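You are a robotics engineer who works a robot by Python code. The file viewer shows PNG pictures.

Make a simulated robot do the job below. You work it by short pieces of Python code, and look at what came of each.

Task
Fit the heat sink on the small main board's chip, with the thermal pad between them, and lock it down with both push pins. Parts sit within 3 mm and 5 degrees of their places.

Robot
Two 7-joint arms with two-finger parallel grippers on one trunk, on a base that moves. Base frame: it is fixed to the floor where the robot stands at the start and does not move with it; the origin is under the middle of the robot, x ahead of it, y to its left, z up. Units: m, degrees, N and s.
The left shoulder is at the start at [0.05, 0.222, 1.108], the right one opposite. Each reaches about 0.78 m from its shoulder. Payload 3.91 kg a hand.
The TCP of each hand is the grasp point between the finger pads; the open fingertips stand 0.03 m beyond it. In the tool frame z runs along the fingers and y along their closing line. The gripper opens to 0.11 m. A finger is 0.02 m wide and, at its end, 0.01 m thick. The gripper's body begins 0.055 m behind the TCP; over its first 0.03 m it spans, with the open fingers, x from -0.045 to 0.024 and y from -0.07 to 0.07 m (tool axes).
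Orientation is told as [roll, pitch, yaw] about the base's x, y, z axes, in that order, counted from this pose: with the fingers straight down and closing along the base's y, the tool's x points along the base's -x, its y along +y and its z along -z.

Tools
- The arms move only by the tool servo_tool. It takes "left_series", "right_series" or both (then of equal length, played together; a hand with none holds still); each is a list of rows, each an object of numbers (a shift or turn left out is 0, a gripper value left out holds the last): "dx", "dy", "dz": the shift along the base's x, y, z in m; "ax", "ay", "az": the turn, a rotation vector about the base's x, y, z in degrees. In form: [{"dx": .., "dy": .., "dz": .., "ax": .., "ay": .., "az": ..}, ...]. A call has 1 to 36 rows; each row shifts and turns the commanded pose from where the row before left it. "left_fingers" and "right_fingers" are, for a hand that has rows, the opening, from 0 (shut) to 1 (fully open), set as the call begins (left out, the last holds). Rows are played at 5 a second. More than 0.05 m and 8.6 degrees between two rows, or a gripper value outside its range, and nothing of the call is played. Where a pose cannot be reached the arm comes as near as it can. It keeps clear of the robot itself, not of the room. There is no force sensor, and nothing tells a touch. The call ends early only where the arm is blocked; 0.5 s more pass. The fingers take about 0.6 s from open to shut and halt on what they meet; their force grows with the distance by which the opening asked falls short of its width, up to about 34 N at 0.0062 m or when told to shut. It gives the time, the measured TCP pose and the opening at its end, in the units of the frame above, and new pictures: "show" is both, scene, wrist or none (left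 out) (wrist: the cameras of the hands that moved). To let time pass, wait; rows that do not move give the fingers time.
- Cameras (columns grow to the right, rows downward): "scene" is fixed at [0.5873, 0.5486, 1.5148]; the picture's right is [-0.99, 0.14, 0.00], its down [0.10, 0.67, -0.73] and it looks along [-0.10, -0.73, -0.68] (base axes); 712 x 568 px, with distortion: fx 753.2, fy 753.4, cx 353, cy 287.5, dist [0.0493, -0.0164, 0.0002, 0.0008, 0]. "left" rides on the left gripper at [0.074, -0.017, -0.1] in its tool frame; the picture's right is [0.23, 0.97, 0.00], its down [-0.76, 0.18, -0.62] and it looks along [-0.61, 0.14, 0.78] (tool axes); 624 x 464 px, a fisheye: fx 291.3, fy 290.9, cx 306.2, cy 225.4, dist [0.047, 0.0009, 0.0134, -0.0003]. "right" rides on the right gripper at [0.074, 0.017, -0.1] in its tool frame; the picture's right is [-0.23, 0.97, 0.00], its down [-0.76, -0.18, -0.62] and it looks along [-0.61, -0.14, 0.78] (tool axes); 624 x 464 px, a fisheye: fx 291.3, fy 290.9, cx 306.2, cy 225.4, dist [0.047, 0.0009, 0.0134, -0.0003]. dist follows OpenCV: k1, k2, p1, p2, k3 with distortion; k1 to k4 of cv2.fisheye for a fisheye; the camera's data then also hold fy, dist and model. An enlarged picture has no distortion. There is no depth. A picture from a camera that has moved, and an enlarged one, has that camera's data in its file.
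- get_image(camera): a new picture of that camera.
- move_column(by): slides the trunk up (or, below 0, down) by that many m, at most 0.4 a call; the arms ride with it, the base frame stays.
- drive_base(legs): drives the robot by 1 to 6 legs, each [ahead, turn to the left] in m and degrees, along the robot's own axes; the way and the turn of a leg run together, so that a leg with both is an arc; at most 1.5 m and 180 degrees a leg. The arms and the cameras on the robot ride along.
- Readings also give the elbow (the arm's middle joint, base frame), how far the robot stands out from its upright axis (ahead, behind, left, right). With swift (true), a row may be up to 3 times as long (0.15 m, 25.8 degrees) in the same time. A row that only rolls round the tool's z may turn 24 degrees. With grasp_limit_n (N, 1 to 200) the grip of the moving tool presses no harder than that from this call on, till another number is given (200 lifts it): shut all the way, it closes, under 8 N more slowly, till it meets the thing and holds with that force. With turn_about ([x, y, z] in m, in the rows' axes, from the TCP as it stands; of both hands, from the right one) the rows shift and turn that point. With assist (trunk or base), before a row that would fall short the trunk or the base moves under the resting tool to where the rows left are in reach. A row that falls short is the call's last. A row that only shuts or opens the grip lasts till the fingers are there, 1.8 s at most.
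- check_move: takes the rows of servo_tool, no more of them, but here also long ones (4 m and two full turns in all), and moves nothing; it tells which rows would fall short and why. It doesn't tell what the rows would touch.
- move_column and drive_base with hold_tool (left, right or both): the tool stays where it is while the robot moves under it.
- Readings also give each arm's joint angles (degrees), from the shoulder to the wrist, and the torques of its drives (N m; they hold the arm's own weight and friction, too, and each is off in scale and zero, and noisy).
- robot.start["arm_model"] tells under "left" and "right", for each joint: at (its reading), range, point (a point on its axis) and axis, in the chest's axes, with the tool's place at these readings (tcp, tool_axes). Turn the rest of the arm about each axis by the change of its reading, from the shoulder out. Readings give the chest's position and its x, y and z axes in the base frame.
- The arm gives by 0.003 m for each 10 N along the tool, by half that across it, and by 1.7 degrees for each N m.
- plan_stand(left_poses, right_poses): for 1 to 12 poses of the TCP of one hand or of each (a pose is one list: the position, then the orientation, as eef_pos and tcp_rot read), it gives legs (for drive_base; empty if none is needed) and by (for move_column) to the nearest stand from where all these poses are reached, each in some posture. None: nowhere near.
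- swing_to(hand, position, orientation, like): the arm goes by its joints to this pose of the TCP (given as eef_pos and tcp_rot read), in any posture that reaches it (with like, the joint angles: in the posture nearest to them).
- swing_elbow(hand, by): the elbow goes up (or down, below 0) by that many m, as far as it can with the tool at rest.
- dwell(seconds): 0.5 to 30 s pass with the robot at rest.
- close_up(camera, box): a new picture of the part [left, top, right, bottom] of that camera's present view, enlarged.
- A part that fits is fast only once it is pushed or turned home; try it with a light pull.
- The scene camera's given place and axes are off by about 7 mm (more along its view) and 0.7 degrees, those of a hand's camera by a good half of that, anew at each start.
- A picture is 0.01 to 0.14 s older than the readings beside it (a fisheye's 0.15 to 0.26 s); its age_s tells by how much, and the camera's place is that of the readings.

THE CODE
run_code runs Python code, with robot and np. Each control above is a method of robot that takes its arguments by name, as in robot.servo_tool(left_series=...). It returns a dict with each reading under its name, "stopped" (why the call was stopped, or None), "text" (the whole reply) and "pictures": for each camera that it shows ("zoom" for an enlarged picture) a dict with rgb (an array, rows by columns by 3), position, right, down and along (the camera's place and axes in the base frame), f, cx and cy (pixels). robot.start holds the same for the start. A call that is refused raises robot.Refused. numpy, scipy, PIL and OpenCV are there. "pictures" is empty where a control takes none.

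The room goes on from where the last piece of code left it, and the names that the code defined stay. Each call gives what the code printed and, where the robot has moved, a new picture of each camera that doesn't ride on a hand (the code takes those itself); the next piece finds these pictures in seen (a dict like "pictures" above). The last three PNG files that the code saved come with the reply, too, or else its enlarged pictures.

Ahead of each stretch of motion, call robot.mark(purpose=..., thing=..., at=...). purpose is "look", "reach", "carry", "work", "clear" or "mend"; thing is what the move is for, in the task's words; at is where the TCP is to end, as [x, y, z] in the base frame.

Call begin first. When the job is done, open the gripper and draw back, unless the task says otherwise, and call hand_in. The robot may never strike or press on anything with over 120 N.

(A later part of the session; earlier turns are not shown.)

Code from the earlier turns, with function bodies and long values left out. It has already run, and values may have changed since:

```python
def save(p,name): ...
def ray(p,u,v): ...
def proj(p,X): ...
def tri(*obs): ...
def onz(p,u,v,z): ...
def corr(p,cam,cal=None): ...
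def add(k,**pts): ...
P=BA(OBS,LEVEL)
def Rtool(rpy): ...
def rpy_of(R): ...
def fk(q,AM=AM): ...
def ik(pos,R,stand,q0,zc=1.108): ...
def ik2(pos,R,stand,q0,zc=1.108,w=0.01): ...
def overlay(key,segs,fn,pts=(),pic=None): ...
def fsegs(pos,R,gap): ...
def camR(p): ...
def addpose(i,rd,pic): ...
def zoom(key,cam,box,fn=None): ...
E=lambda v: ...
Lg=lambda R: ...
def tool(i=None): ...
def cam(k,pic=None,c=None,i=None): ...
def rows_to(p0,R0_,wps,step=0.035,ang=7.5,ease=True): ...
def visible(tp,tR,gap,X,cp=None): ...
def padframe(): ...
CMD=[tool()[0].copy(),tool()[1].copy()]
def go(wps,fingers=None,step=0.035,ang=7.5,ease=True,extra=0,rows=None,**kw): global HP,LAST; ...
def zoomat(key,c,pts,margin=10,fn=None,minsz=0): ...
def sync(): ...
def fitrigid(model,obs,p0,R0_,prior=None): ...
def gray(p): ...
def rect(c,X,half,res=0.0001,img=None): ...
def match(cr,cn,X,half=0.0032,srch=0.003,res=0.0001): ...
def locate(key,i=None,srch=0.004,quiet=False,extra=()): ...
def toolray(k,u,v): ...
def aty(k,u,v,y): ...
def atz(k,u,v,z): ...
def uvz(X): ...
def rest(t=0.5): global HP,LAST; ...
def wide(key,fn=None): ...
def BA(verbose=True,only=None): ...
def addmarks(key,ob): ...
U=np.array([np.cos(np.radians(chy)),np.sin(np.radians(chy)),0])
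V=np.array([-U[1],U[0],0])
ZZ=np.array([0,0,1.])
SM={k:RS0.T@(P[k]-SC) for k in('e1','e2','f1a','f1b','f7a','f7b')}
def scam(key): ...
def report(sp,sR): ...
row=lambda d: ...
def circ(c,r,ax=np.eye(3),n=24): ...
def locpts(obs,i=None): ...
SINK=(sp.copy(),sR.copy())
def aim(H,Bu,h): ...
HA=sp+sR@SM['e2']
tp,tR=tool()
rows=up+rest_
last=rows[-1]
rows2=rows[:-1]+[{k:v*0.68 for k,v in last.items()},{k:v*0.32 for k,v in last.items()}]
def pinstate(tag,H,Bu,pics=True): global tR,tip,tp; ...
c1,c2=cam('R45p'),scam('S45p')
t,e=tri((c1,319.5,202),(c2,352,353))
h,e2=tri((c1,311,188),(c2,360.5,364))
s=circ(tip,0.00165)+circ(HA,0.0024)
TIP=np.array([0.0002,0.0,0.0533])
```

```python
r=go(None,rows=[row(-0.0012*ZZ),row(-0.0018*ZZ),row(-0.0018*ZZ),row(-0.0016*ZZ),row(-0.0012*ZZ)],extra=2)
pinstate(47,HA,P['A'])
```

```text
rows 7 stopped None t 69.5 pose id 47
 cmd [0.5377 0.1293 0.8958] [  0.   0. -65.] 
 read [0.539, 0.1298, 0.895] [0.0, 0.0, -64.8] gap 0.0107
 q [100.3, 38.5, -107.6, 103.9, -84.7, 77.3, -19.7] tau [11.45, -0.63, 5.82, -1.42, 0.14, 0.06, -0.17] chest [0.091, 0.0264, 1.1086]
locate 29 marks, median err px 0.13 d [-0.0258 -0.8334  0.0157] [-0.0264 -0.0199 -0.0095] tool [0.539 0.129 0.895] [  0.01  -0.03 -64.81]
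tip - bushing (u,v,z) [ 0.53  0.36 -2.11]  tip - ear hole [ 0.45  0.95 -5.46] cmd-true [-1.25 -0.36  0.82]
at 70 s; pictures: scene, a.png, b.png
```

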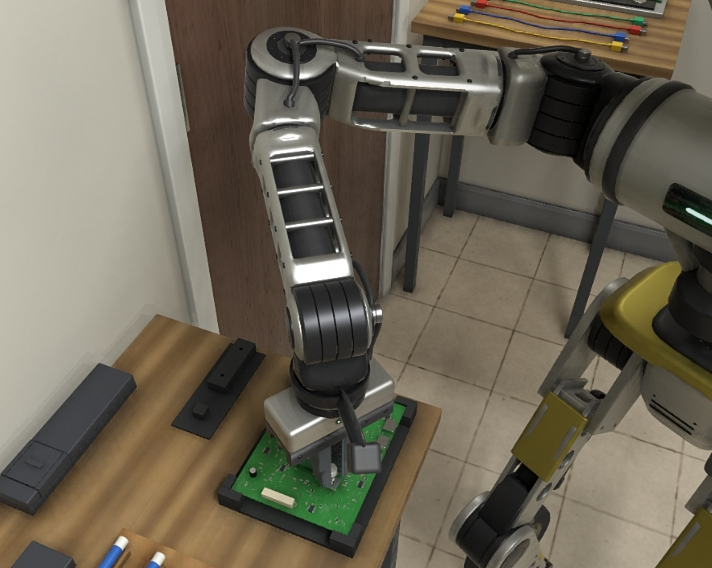

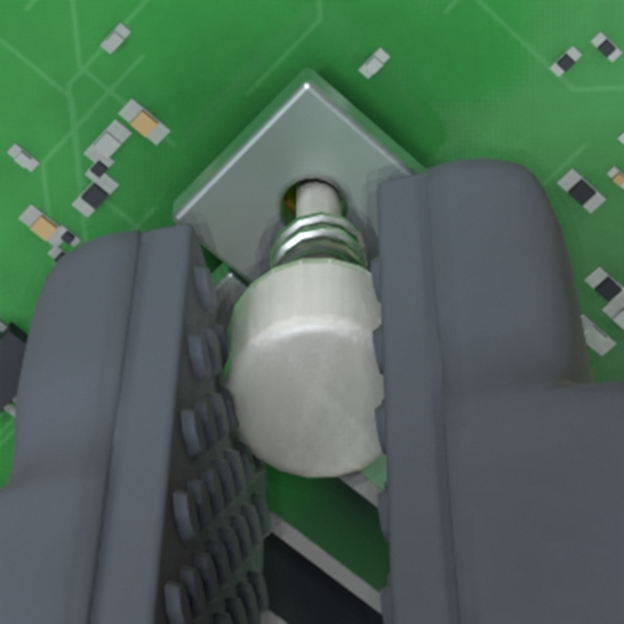

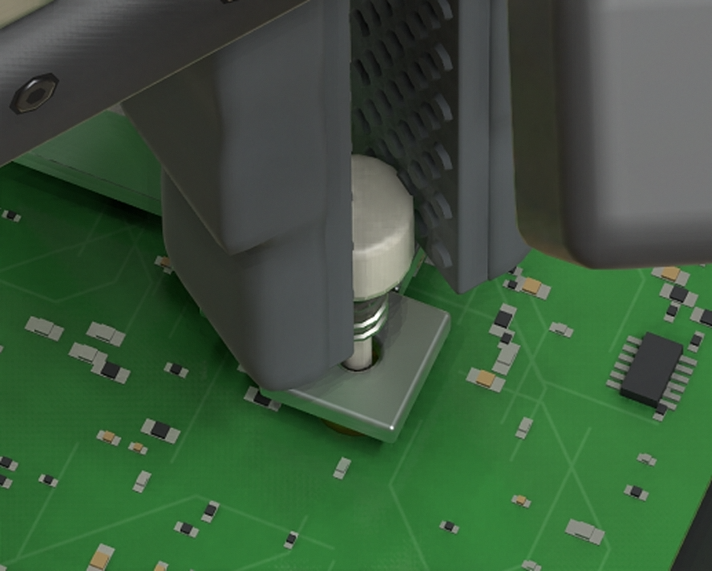

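```python
robot.mark(purpose='work',thing='second push pin',at=[float(v) for v in tp-0.006*ZZ])
r=go(None,rows=[row(-0.0017*ZZ-0.0001*V)]*3+[row(-0.0015*ZZ)]*4+[row(-0.001*ZZ)],extra=2)
pinstate(48,HA,P['A'])
```

```text
rows 10 stopped None t 71.6 pose id 48
 cmd [0.5376 0.129  0.8837] [  0.   0. -65.] 
 read [0.5388, 0.1304, 0.8877] [0.1, 0.1, -64.9] gap 0.0107
 q [99.5, 38.7, -107.9, 104.1, -85.7, 76.6, -19.4] tau [7.38, -0.88, 2.56, -1.28, 0.06, 0.05, -0.19] chest [0.0906, 0.0259, 1.1084]
locate 26 marks, median err px 0.15 d [-0.3584 -1.7099  1.4163] [ 0.0503 -0.139   0.0024] tool [0.5384 0.1287 0.8891] [  0.25   0.09 -64.9 ]
tip - bushing (u,v,z) [ 0.24  0.09 -8.01]  tip - ear hole [  0.16   0.69 -11.36] cmd-true [-0.93 -0.15 -5.38]
at 72 s; pictures: scene, a.png, b.png
```

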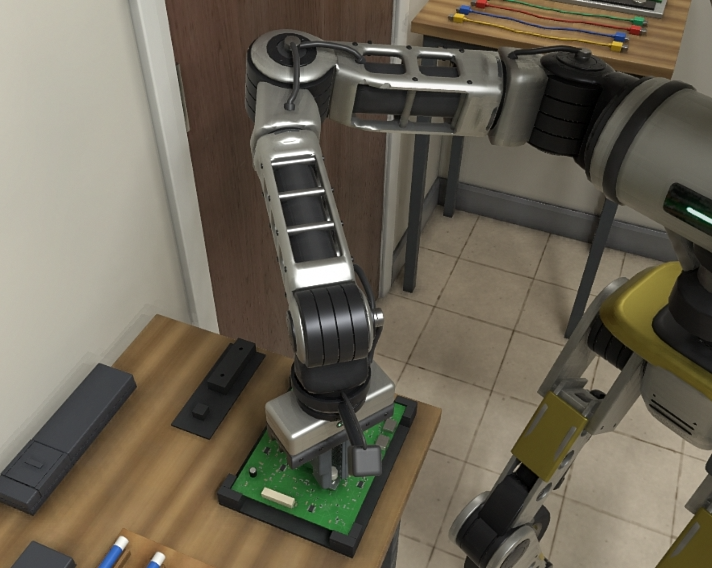

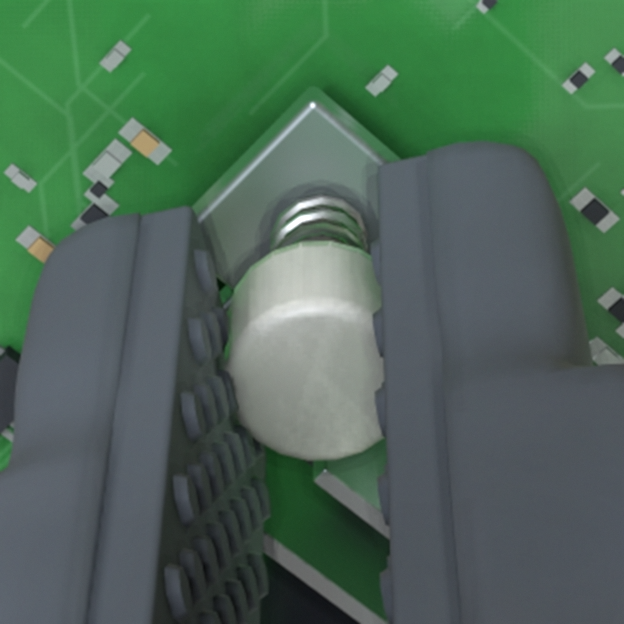

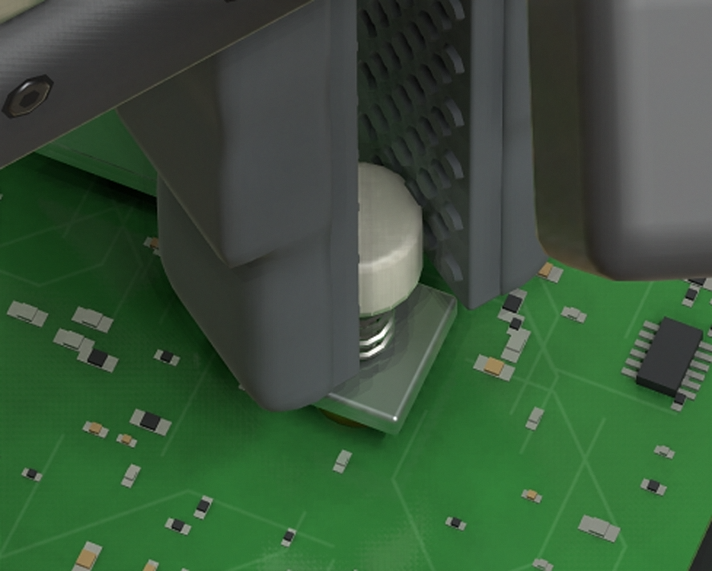

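```python
r=go(None,rows=[row(0.0028*ZZ),row(0.0028*ZZ),row(0.0019*ZZ)],extra=2)
pinstate(49,HA,P['A']);c2=scam('S49p')
```

```text
rows 5 stopped None t 72.7 pose id 49
 cmd [0.5376 0.129  0.8912] [  0.   0. -65.] 
 read [0.5386, 0.1295, 0.8907] [-0.1, 0.1, -64.7] gap 0.0107
 q [99.7, 38.7, -107.7, 104.1, -85.3, 76.9, -19.5] tau [12.07, -0.65, 6.13, -1.68, 0.26, 0.27, -0.22] chest [0.0908, 0.0274, 1.1087]
locate 26 marks, median err px 0.19 d [-0.0216 -0.6446 -1.2108] [-0.0145 -0.1035 -0.1488] tool [0.5386 0.1289 0.8895] [ -0.01   0.04 -64.85]
tip - bushing (u,v,z) [ 0.18  0.08 -7.64]  tip - ear hole [  0.1    0.68 -10.99] cmd-true [-0.96 -0.36  1.75]
scene fix 0 [0. 0.]
at 73 s; pictures: scene, a.png, b.png
```

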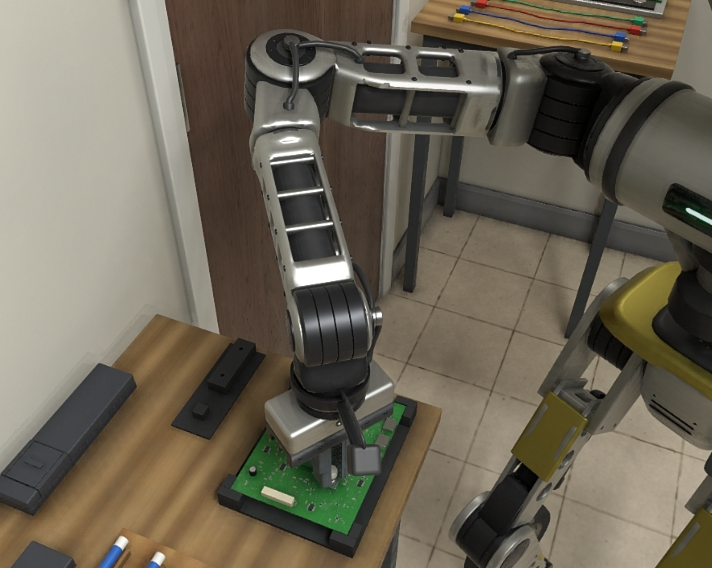

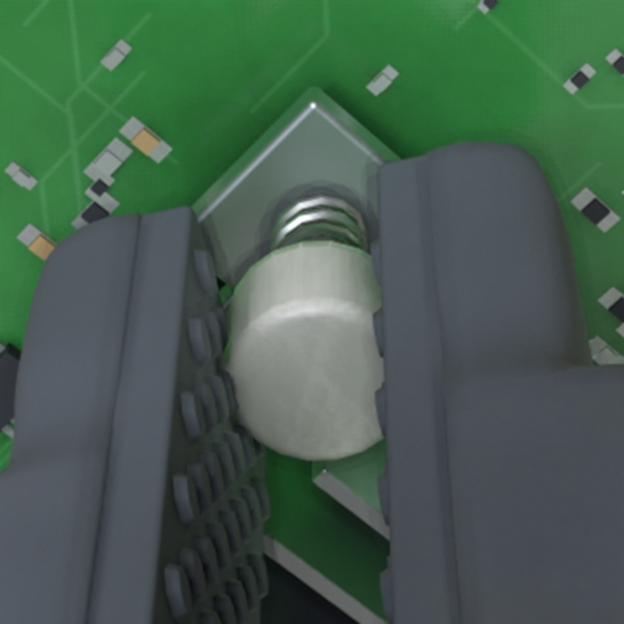

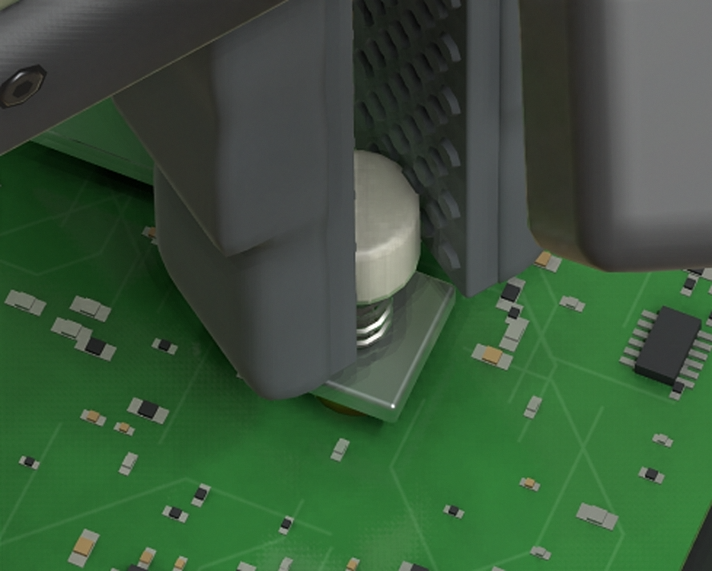

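```python
r=go(None,rows=[row(-0.0016*ZZ),row(-0.0011*ZZ)],extra=1)
END=np.array([0.53,-0.06,1.03])
robot.mark(purpose='clear',thing='second push pin',at=[float(v) for v in END])
r=go(None,rows=[dict(dx=0.0)],fingers=0.2)
r=go([(CMD[0]+0.028*ZZ,CMD[1])],step=0.014)
r=go([(CMD[0]+[0,-0.03,0.06],Rtool([0,0,-58])),(END,Rtool([0,0,-45]))],fingers=1.0,step=0.04,extra=1)
zoomat('Sfin','scene',[SINK[0]+SINK[1]@SM[k] for k in SM]+[P['B']+0.025*ZZ],12,'a.png')
zoom('Sall','scene',[150,320,440,568],'b.png');save(HP,'c.png')
```

```text
rows 3 stopped None t 73.4 pose id 50
 cmd [0.5376 0.129  0.8885] [  0.   0. -65.] 
 read [0.5389, 0.1305, 0.8886] [-0.1, 0.0, -64.7] gap 0.0107
 q [99.5, 38.6, -107.8, 104.0, -85.5, 76.8, -19.5] tau [11.48, -0.87, 5.74, -1.6, 0.12, 0.08, -0.18] chest [0.0906, 0.0273, 1.1088]
rows 1 stopped None t 74.0 pose id 51
 cmd [0.5376 0.129  0.8885] [  0.   0. -65.] 
 read [0.5383, 0.129, 0.8866] [-0.1, 0.0, -64.7] gap 0.0226
 q [99.4, 38.6, -107.8, 104.0, -85.6, 76.8, -19.4] tau [11.34, -0.85, 5.86, -1.74, 0.15, 0.05, -0.18] chest [0.0907, 0.0273, 1.1087]
rows 4 stopped None t 75.1 pose id 52
 cmd [0.5376 0.129  0.9165] [  0.   0. -65.] 
 read [0.5387, 0.1296, 0.9158] [-0.1, 0.0, -64.7] gap 0.0226
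 q [102.0, 39.1, -105.9, 104.3, -82.9, 79.9, -19.9] tau [11.67, -0.44, 5.99, -1.61, 0.19, 0.1, -0.23] chest [0.0906, 0.0273, 1.1088]
rows 8 stopped None t 77.1 pose id 53
 cmd [ 0.53 -0.06  1.03] [  0.   0. -45.] 
 read [0.5288, -0.0594, 1.0308] [0.0, 0.0, -44.8] gap 0.1101
 q [118.0, 76.2, -96.5, 124.2, -72.5, 103.2, -53.4] tau [5.86, -3.92, 4.89, -2.84, 0.13, 0.17, -0.13] chest [0.0918, 0.0267, 1.1095]
at 77 s; pictures: scene, a.png, b.png, c.png
```

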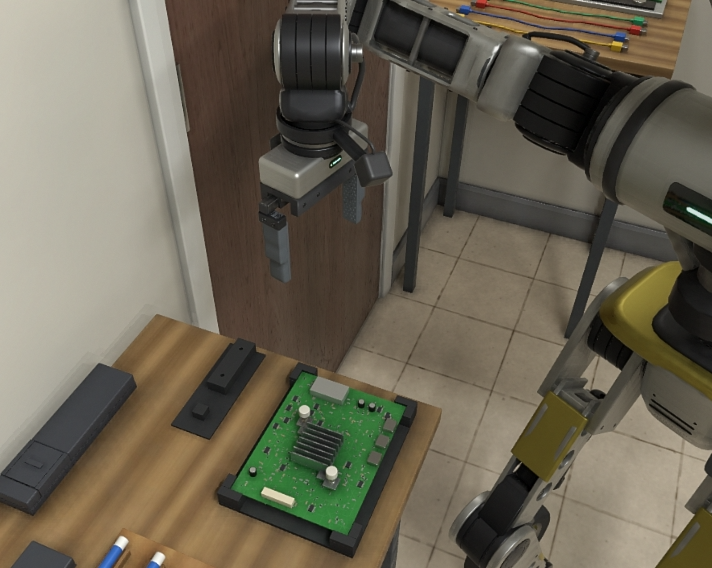

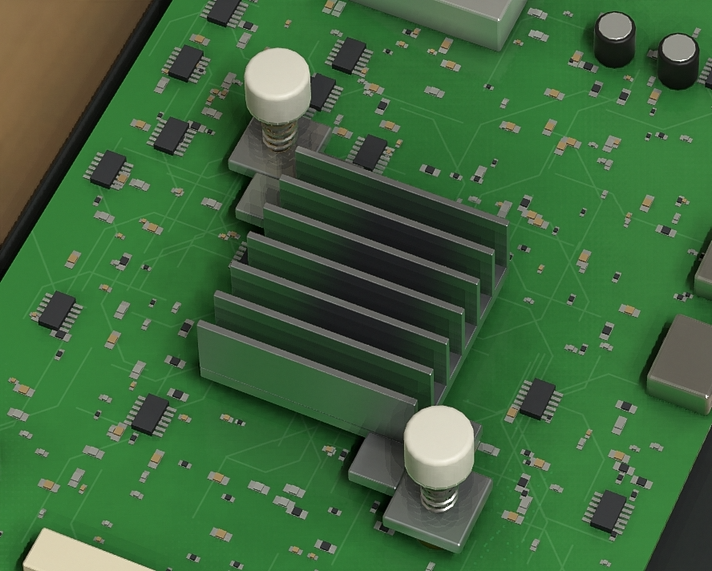

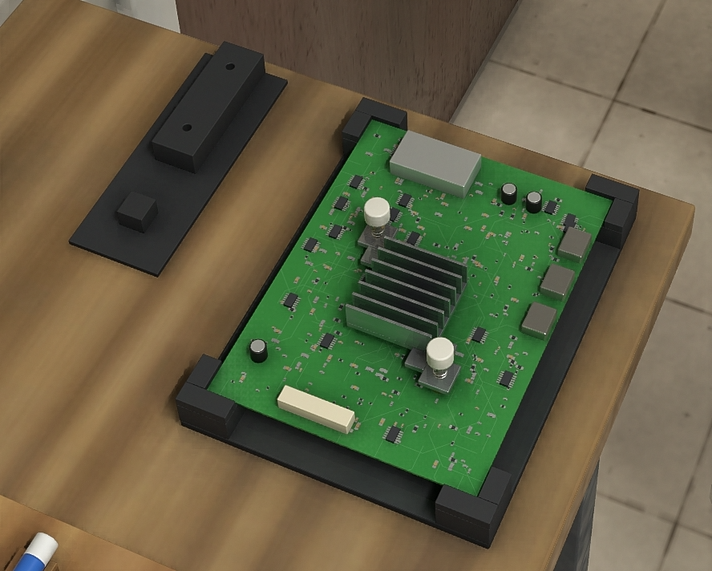

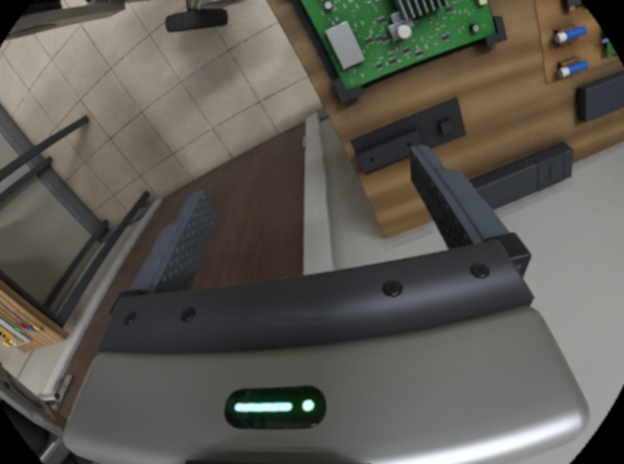

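```python
c2=scam('Sfin')
sp,sR=fitrigid(SM,[(c2,'f1b',416,400),(c2,'f7b',507,221),(c2,'f1a',198,323),(c2,'f7a',296,148)],*SINK,prior=[0.002,0.002,0.0002,0.004,0.004,0.02])
report(sp,sR);print('sink centre vs chip',uvz(sp).round(2))
for n,uv in(('B',(277,74)),('A',(438.5,434))): print('pin head',n,(uvz(onz(c2,*uv,P[n][2]-0.008+0.03137))-uvz(P[n])).round(2))
```

```text
scene fix 45 [-1.4393 -2.9692]
fit res [-0.1  0.3  0.6  0.   0.2 -0.3 -0.7 -0.1  0.1  0.  -0.   0.1  0.2 -0.1]
e2 - A [ 0.17 -0.35  3.44]
e1 - B [0.5  0.07 2.98]
[  0.19   0.24 -30.24] -30.61299623039025
sink centre vs chip [ 0.33 -0.15  5.62]
pin head B [-0.08 -0.13 23.37]
pin head A [ 0.19 -0.44 23.37]
at 77 s; pictures: none, as the robot has not moved
```

Request:
hand_in()

```text
Handed in.
```

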